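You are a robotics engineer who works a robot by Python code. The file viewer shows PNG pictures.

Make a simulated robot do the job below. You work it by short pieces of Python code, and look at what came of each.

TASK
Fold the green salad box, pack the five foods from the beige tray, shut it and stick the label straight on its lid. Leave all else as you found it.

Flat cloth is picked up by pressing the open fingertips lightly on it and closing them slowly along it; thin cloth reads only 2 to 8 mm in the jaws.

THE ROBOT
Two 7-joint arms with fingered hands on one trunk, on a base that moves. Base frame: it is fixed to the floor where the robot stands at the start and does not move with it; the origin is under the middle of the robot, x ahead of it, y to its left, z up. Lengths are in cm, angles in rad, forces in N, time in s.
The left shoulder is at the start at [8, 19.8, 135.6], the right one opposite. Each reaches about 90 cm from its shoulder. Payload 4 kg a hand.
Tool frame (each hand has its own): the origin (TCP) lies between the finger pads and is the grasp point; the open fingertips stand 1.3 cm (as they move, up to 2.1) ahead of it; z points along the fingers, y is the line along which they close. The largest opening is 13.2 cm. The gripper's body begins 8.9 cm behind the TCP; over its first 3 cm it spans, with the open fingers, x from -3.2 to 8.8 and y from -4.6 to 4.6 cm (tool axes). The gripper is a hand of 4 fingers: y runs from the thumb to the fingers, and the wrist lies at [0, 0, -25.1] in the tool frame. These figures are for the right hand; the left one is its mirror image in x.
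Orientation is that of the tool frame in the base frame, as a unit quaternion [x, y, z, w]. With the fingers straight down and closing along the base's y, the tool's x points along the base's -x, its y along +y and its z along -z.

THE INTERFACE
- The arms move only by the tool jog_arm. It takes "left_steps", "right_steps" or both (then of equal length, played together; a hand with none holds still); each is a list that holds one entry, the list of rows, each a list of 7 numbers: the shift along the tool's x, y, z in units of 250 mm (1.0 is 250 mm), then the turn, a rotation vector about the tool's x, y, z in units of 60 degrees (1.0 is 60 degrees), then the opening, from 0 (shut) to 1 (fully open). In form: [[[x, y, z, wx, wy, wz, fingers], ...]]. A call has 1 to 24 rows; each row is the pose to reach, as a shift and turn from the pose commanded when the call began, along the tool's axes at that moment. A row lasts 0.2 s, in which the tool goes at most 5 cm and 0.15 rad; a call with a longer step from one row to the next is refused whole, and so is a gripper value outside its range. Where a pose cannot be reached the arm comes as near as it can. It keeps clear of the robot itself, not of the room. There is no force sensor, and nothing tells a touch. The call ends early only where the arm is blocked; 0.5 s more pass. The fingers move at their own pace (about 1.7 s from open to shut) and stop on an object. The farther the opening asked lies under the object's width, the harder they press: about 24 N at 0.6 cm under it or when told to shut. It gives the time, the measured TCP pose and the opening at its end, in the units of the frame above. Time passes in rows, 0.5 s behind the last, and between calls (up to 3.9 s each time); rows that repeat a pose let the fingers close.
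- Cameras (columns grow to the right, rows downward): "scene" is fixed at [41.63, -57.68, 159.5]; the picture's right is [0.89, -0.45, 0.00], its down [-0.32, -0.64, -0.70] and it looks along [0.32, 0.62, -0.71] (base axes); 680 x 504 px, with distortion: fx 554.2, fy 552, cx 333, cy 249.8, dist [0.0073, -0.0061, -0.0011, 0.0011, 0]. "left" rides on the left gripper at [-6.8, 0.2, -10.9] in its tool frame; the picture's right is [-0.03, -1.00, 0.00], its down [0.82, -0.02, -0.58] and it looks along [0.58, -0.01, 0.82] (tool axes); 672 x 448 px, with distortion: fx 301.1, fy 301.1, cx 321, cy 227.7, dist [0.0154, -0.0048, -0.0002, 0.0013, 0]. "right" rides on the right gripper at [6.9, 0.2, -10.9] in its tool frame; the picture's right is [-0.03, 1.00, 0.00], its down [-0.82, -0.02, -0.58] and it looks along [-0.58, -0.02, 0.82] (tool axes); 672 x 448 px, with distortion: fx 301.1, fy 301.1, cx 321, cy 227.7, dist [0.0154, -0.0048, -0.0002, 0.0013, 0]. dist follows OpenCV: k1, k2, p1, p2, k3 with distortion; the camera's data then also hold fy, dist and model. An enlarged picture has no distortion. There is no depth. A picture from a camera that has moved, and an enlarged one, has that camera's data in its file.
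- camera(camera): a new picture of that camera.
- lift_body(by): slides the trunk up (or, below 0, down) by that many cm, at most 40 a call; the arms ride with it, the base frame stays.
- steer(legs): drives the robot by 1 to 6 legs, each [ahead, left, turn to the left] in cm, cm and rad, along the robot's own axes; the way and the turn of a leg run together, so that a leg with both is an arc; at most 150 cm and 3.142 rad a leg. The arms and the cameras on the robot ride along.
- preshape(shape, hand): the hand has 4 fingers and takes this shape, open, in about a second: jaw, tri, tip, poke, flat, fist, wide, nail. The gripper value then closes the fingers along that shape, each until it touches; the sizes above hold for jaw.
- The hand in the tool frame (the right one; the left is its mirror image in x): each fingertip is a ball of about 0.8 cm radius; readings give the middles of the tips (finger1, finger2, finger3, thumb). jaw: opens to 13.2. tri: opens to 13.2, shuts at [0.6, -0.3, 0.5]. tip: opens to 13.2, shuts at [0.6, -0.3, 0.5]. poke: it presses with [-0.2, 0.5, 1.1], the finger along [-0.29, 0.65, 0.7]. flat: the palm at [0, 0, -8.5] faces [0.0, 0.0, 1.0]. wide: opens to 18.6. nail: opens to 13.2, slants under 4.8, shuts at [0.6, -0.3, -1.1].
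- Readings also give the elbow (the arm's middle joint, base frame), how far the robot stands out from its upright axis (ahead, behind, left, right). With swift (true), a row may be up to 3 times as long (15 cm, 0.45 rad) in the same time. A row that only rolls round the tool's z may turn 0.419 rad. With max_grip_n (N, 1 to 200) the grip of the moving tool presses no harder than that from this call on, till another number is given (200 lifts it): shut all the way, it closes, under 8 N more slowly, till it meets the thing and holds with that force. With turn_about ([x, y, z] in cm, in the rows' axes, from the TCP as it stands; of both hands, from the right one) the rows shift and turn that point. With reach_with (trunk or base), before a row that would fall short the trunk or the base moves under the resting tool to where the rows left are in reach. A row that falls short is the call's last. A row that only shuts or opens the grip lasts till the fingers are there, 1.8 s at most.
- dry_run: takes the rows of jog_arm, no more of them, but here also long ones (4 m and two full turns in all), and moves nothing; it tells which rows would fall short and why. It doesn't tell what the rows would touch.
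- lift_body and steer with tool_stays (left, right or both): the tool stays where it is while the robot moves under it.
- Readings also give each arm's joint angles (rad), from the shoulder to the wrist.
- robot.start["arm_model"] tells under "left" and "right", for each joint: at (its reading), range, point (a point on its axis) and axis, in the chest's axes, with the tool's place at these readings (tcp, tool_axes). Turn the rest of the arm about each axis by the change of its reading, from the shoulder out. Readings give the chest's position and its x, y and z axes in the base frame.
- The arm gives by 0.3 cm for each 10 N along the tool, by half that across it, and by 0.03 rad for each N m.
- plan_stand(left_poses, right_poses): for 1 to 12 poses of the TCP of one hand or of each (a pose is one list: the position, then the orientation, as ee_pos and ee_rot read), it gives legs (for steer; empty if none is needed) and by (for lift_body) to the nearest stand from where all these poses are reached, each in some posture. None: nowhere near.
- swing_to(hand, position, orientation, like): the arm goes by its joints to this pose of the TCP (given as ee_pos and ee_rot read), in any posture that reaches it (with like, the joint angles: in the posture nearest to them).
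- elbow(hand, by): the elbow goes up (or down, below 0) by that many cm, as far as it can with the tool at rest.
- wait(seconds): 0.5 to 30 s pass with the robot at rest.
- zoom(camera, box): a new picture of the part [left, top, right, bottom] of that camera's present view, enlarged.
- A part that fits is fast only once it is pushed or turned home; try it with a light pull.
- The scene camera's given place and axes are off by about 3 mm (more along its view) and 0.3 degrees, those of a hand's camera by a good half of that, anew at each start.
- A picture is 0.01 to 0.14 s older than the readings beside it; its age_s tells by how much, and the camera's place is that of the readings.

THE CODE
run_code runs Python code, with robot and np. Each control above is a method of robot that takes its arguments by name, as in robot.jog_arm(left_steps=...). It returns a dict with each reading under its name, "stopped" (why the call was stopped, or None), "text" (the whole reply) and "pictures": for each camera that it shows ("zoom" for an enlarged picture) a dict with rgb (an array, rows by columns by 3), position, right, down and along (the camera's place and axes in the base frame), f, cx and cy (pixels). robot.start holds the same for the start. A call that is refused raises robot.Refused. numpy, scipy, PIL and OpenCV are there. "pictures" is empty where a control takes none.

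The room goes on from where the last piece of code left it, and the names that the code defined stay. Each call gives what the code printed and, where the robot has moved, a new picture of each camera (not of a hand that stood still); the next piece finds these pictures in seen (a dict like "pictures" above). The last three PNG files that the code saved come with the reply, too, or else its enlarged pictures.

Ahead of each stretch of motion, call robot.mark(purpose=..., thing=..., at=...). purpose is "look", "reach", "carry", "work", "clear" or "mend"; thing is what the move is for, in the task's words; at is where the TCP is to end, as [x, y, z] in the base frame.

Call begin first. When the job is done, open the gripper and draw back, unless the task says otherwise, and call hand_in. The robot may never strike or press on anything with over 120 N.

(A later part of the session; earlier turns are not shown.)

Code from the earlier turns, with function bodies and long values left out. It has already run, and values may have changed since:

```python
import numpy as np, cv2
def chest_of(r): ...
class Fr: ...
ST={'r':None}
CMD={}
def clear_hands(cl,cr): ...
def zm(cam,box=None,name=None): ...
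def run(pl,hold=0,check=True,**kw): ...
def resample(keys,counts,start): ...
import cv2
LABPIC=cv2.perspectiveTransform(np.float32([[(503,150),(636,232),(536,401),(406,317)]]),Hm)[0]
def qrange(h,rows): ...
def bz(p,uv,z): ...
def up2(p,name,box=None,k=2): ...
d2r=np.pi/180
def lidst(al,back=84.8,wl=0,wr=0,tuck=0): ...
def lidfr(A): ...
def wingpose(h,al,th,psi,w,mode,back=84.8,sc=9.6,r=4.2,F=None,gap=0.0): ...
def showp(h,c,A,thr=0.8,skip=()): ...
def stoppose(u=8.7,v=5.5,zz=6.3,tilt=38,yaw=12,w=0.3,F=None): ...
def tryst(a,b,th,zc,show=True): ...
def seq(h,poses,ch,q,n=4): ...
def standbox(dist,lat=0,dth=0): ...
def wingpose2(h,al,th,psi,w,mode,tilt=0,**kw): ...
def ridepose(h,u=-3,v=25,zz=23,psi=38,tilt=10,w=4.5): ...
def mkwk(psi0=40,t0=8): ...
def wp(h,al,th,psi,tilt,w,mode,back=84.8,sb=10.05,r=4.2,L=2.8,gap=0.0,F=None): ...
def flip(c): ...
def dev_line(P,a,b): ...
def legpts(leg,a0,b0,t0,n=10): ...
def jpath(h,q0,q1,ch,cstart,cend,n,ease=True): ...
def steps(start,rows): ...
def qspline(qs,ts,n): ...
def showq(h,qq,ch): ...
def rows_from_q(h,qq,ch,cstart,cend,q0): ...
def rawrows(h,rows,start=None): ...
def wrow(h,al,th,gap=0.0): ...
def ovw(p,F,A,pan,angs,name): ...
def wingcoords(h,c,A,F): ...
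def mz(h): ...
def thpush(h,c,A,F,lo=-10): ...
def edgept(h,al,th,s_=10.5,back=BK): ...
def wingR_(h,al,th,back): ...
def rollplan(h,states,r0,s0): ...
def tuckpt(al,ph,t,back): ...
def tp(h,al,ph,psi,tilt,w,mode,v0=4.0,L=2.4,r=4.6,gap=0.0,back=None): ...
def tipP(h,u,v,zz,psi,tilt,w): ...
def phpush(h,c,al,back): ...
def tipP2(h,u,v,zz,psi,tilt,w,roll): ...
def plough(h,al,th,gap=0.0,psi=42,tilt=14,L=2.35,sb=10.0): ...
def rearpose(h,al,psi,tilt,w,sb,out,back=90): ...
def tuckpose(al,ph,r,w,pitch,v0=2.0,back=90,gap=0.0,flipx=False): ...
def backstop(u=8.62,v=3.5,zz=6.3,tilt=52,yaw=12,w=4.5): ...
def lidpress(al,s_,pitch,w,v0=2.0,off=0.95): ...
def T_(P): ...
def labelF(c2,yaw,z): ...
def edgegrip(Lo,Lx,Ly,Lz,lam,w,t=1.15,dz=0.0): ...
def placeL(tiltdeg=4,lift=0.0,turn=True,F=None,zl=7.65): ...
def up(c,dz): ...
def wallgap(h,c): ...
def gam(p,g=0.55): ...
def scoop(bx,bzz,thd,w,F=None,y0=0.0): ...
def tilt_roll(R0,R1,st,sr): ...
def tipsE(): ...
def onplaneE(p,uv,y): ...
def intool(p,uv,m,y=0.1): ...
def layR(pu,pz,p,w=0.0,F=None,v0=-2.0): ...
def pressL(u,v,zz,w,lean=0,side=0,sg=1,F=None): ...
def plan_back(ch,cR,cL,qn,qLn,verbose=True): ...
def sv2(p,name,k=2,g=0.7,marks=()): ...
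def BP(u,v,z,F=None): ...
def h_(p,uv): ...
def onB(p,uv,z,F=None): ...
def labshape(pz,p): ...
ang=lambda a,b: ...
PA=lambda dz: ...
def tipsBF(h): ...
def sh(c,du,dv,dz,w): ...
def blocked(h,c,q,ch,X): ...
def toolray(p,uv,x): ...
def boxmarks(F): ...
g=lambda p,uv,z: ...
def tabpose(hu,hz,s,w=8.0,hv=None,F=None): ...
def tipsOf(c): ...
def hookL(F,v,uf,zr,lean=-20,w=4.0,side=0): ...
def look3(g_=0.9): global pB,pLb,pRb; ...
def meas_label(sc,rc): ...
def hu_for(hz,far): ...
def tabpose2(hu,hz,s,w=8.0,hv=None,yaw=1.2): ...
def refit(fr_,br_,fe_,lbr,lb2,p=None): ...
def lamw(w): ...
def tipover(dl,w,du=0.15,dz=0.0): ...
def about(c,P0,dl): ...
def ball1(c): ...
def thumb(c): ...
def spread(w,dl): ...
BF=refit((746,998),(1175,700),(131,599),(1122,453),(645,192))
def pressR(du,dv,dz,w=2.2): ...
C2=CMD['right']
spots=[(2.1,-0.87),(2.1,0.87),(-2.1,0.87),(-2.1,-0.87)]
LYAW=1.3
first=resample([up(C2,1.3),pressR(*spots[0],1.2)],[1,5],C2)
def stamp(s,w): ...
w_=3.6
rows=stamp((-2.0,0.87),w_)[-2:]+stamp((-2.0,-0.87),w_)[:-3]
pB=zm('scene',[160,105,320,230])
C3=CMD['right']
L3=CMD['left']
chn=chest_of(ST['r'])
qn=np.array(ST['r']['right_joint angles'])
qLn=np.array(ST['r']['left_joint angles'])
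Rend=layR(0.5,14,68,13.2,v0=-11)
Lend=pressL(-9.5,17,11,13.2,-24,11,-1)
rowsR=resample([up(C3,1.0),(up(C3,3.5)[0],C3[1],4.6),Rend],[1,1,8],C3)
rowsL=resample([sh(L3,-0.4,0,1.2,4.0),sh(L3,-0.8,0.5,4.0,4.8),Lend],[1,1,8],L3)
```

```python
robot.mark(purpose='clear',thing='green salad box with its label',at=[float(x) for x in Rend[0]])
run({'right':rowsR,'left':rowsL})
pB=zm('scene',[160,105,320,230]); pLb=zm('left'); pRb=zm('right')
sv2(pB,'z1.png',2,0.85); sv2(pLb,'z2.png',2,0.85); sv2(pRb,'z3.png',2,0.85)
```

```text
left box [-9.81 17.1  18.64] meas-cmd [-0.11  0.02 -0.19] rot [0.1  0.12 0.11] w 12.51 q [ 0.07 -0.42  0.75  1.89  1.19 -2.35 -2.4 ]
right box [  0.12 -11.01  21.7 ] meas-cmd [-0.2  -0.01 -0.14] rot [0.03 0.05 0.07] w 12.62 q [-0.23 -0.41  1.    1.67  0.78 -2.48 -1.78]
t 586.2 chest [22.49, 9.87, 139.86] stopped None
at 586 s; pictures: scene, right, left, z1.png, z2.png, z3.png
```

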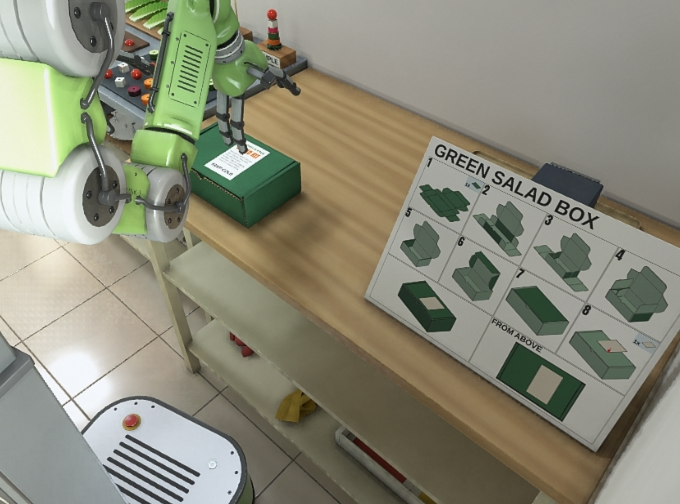

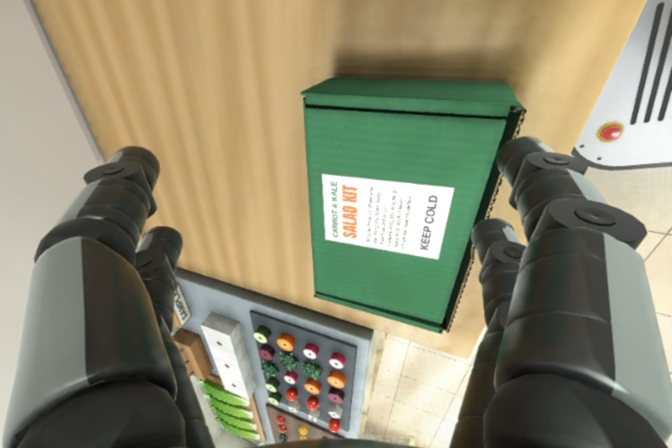

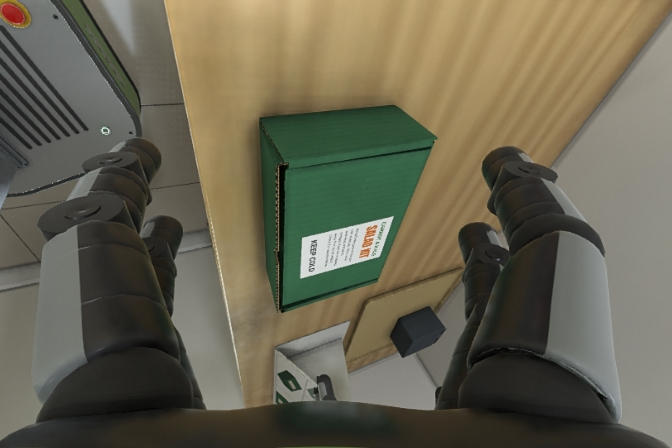

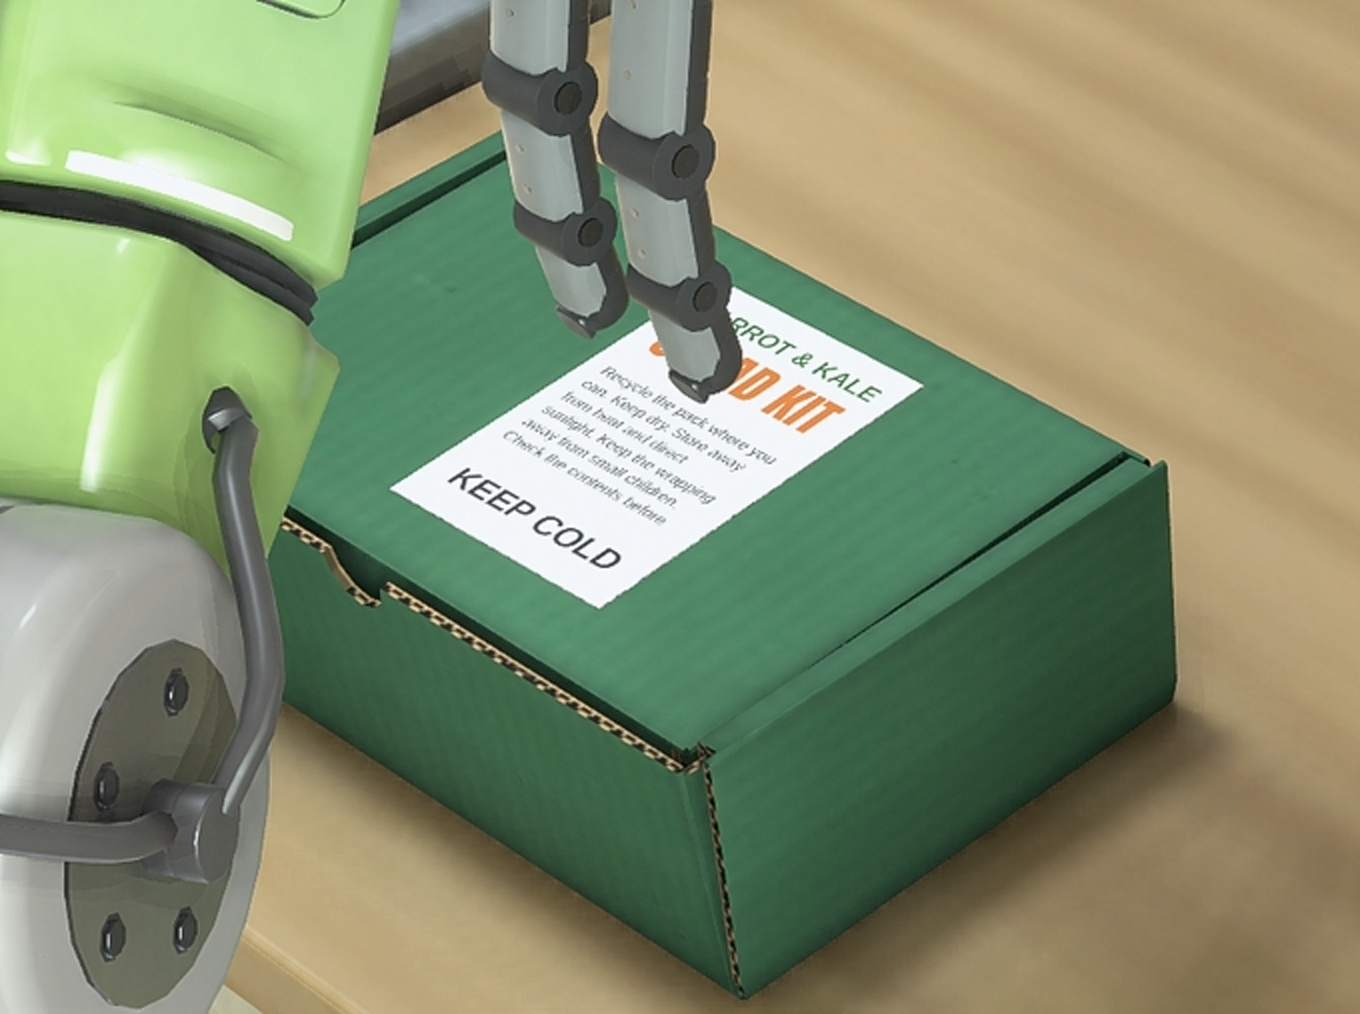

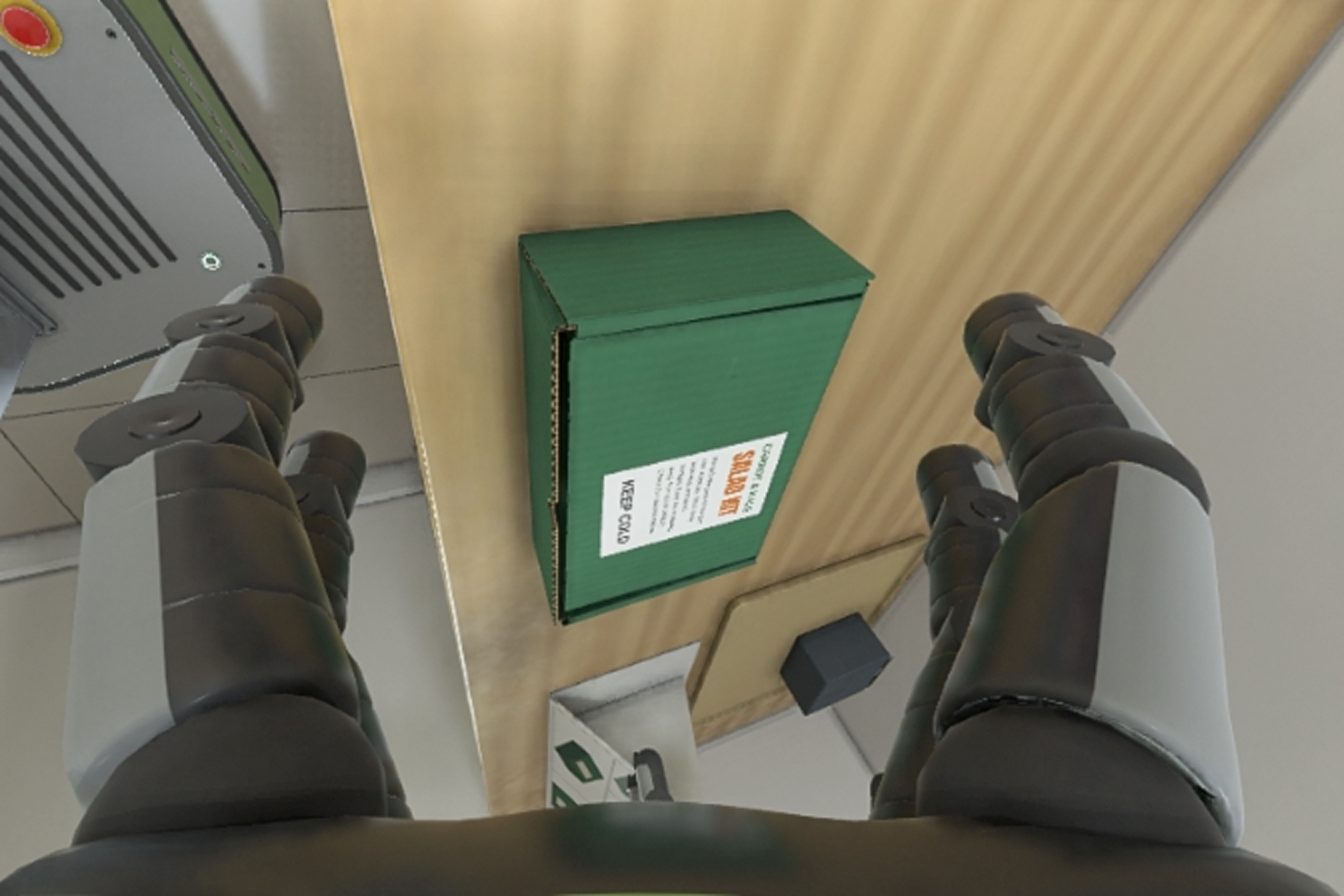

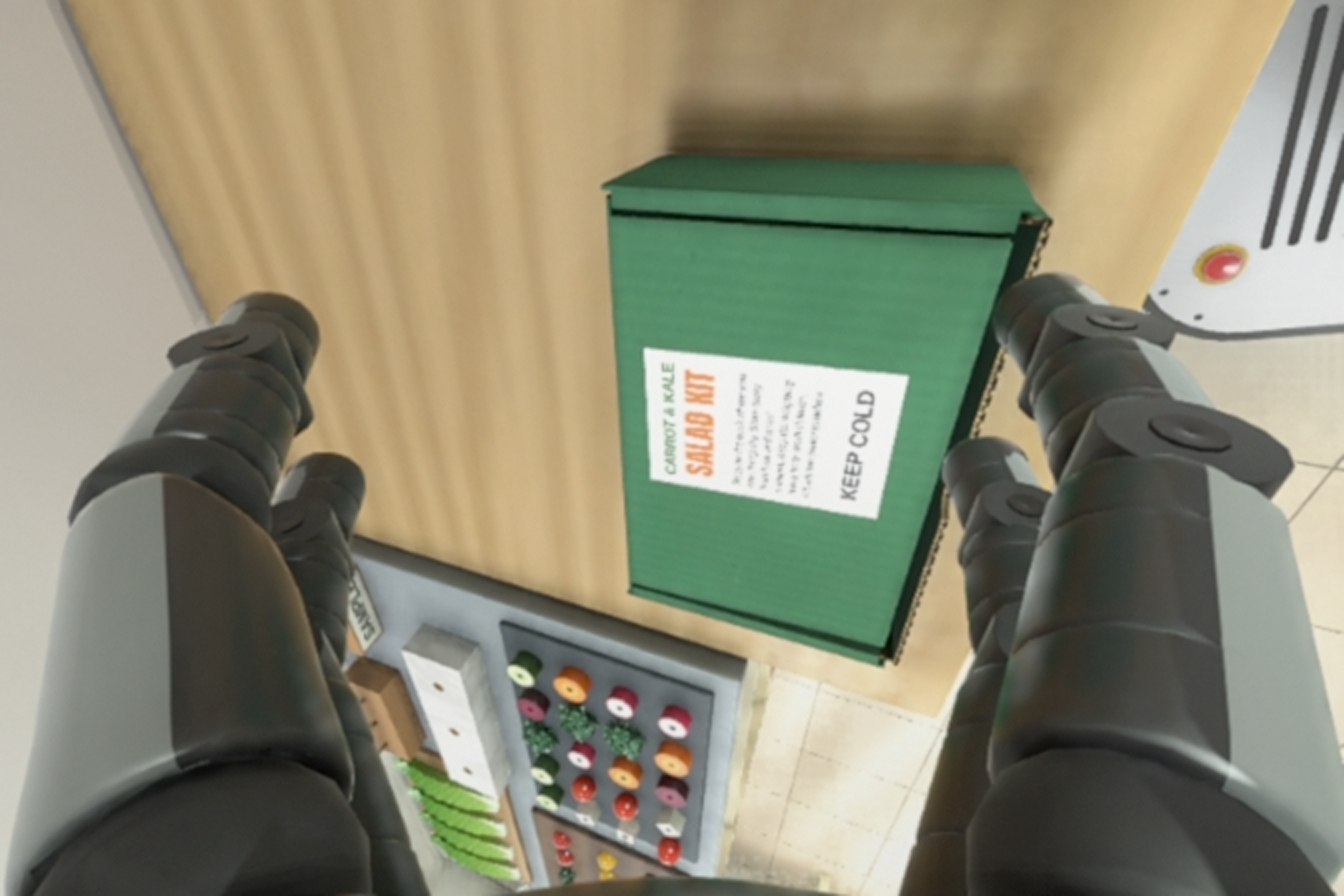

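```python
pz=zm('right',[280,60,560,350]); sv2(pz,'z1.png',2,0.85)
def flat(p,pts): return np.float32([onB(p,uv,7.4)[:2] for uv in pts])
lidc=np.float32([(7.5,-11),(-7.45,-11),(-7.45,11),(7.5,11)])
for nm_,p,lid,lab in [('right',pRb,[(612,214),(1011,240),(883,649),(632,584)],[(644,348),(908,376),(877,519),(651,479)]),('left',pLb,[(755,560),(564,613),(571,339),(865,295)],[(760,513),(601,557),(605,475),(787,433)])]:
    H_=cv2.getPerspectiveTransform(flat(p,lid),lidc); q=cv2.perspectiveTransform(flat(p,lab)[None],H_)[0]
    print(nm_,np.round(q,2).tolist(),'centre',np.round(q.mean(0),2),'angles',[ang(q[1],q[0]),ang(q[2],q[3]),round(ang(q[0],q[3])-90,1),round(ang(q[1],q[2])-90,1)])
pt=zm('left',[320,250,480,380]); sv2(pt,'z2.png',2,0.8)
pw=zm('left',[230,90,460,330]); sv2(pw,'z3.png',2,0.7)
print('sheet',np.round(LABPIC.mean(0),2))
```

```text
right [[6.239999771118164, -5.150000095367432], [-5.300000190734863, -5.46999979019165], [-5.510000228881836, 2.109999895095825], [6.050000190734863, 2.440000057220459]] centre [ 0.37 -1.52] angles [1.6, 1.7, 1.4, 1.6]
left [[6.239999771118164, -5.070000171661377], [-5.110000133514404, -5.46999979019165], [-5.349999904632568, 2.0899999141693115], [5.949999809265137, 2.309999942779541]] centre [ 0.43 -1.54] angles [2.0, 1.1, 2.3, 1.8]
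sheet [-0.03 -2.  ]
at 586 s; pictures: z1.png, z2.png, z3.png
```

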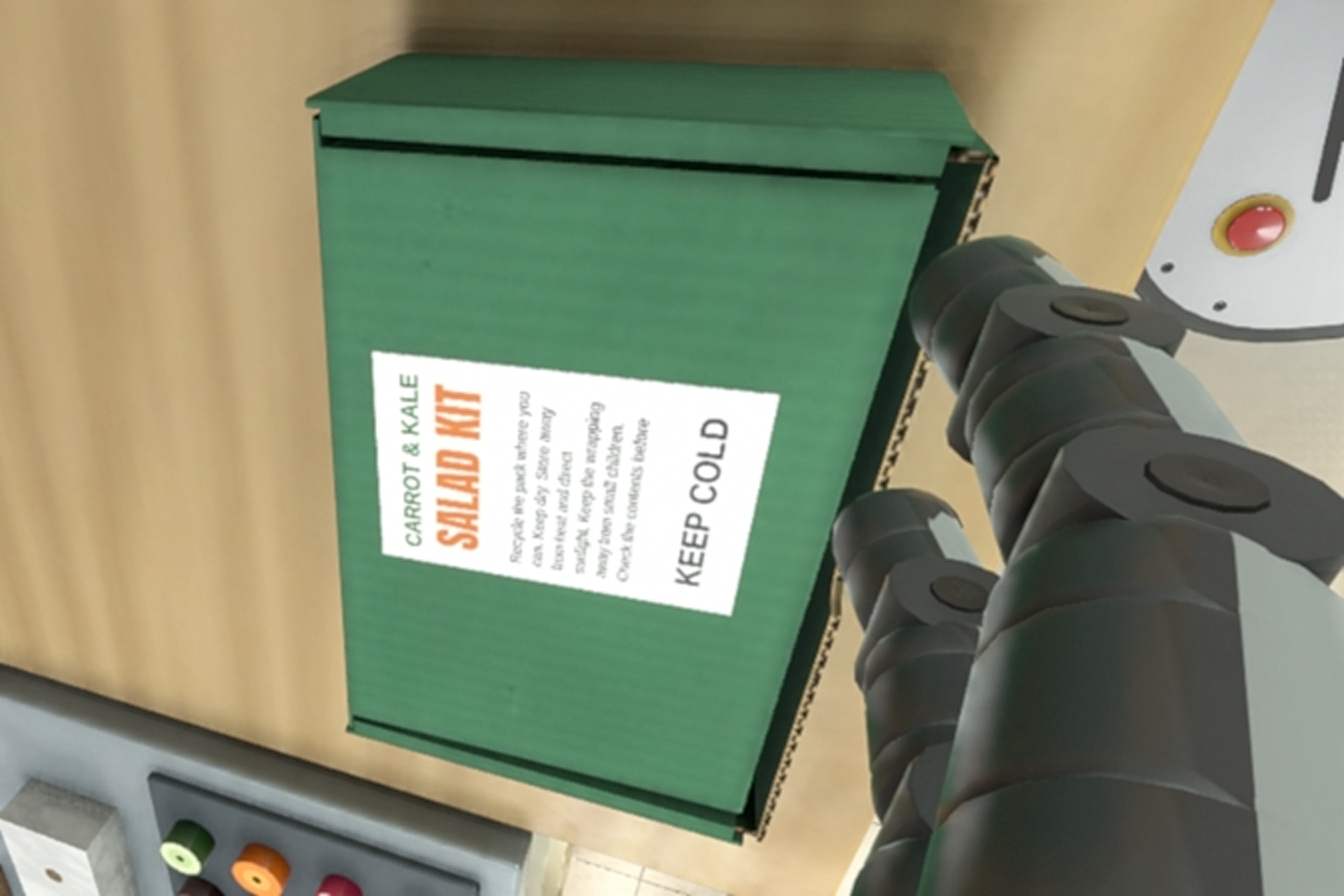

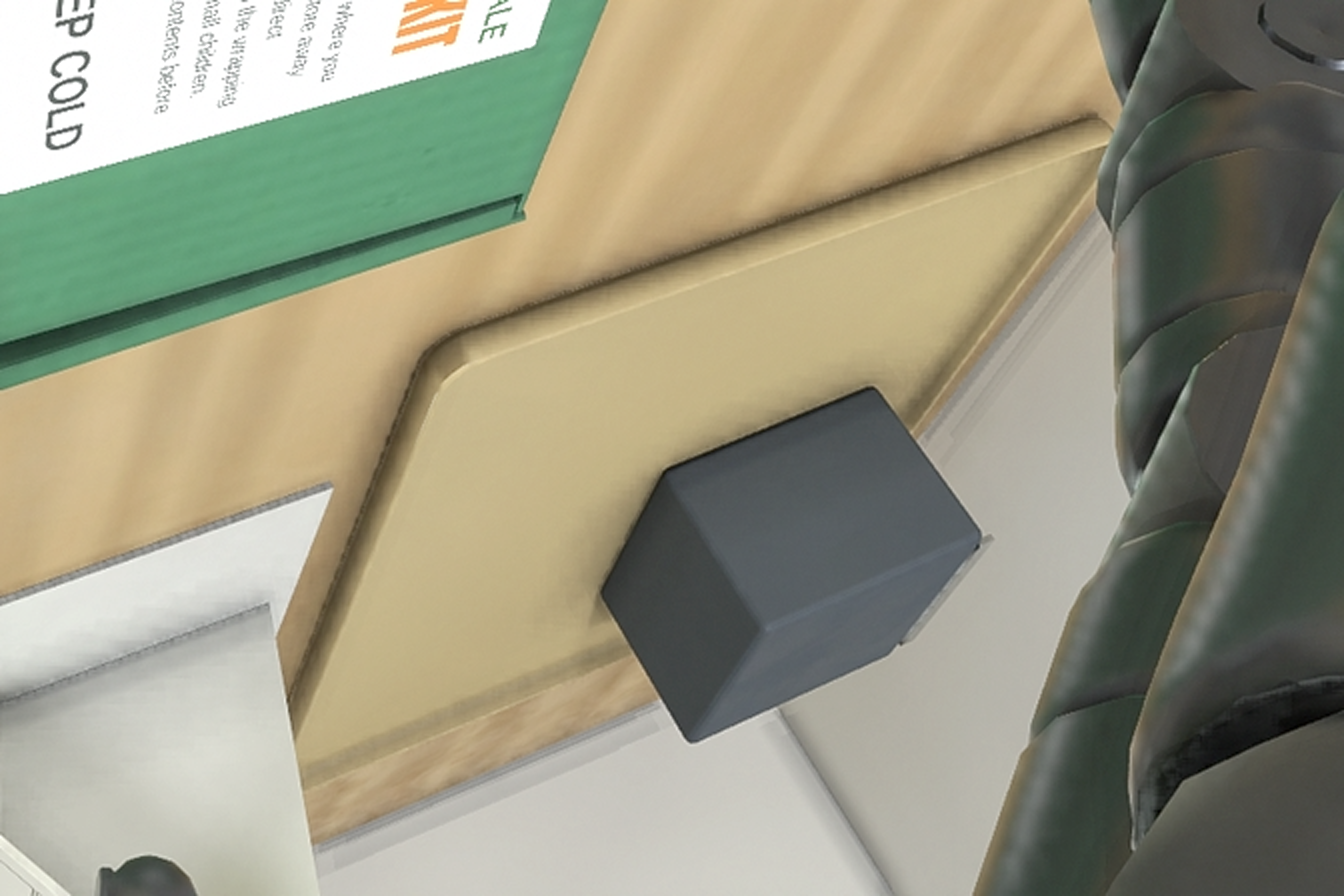

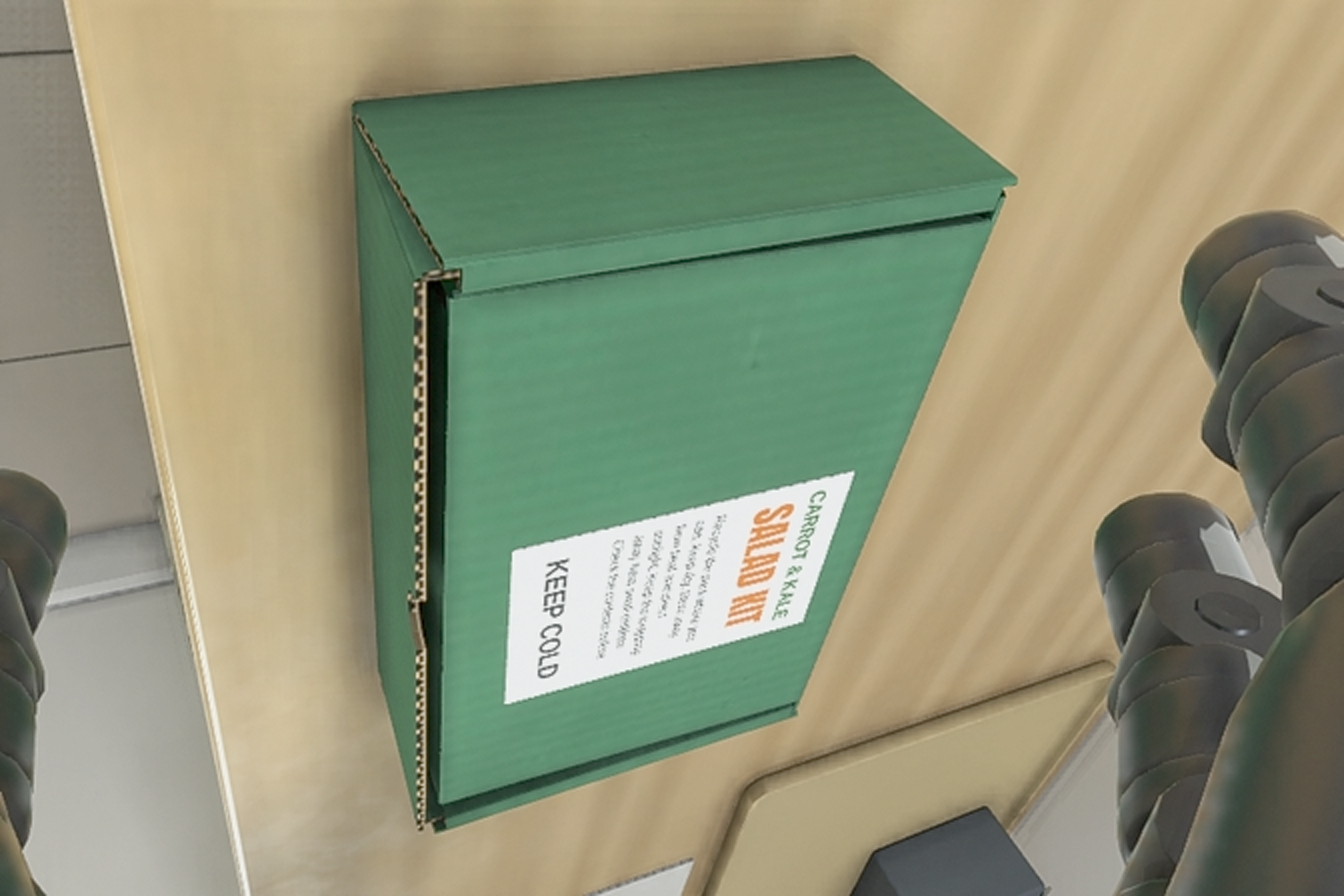

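Request:
hand_in()

```text
Handed in.
```

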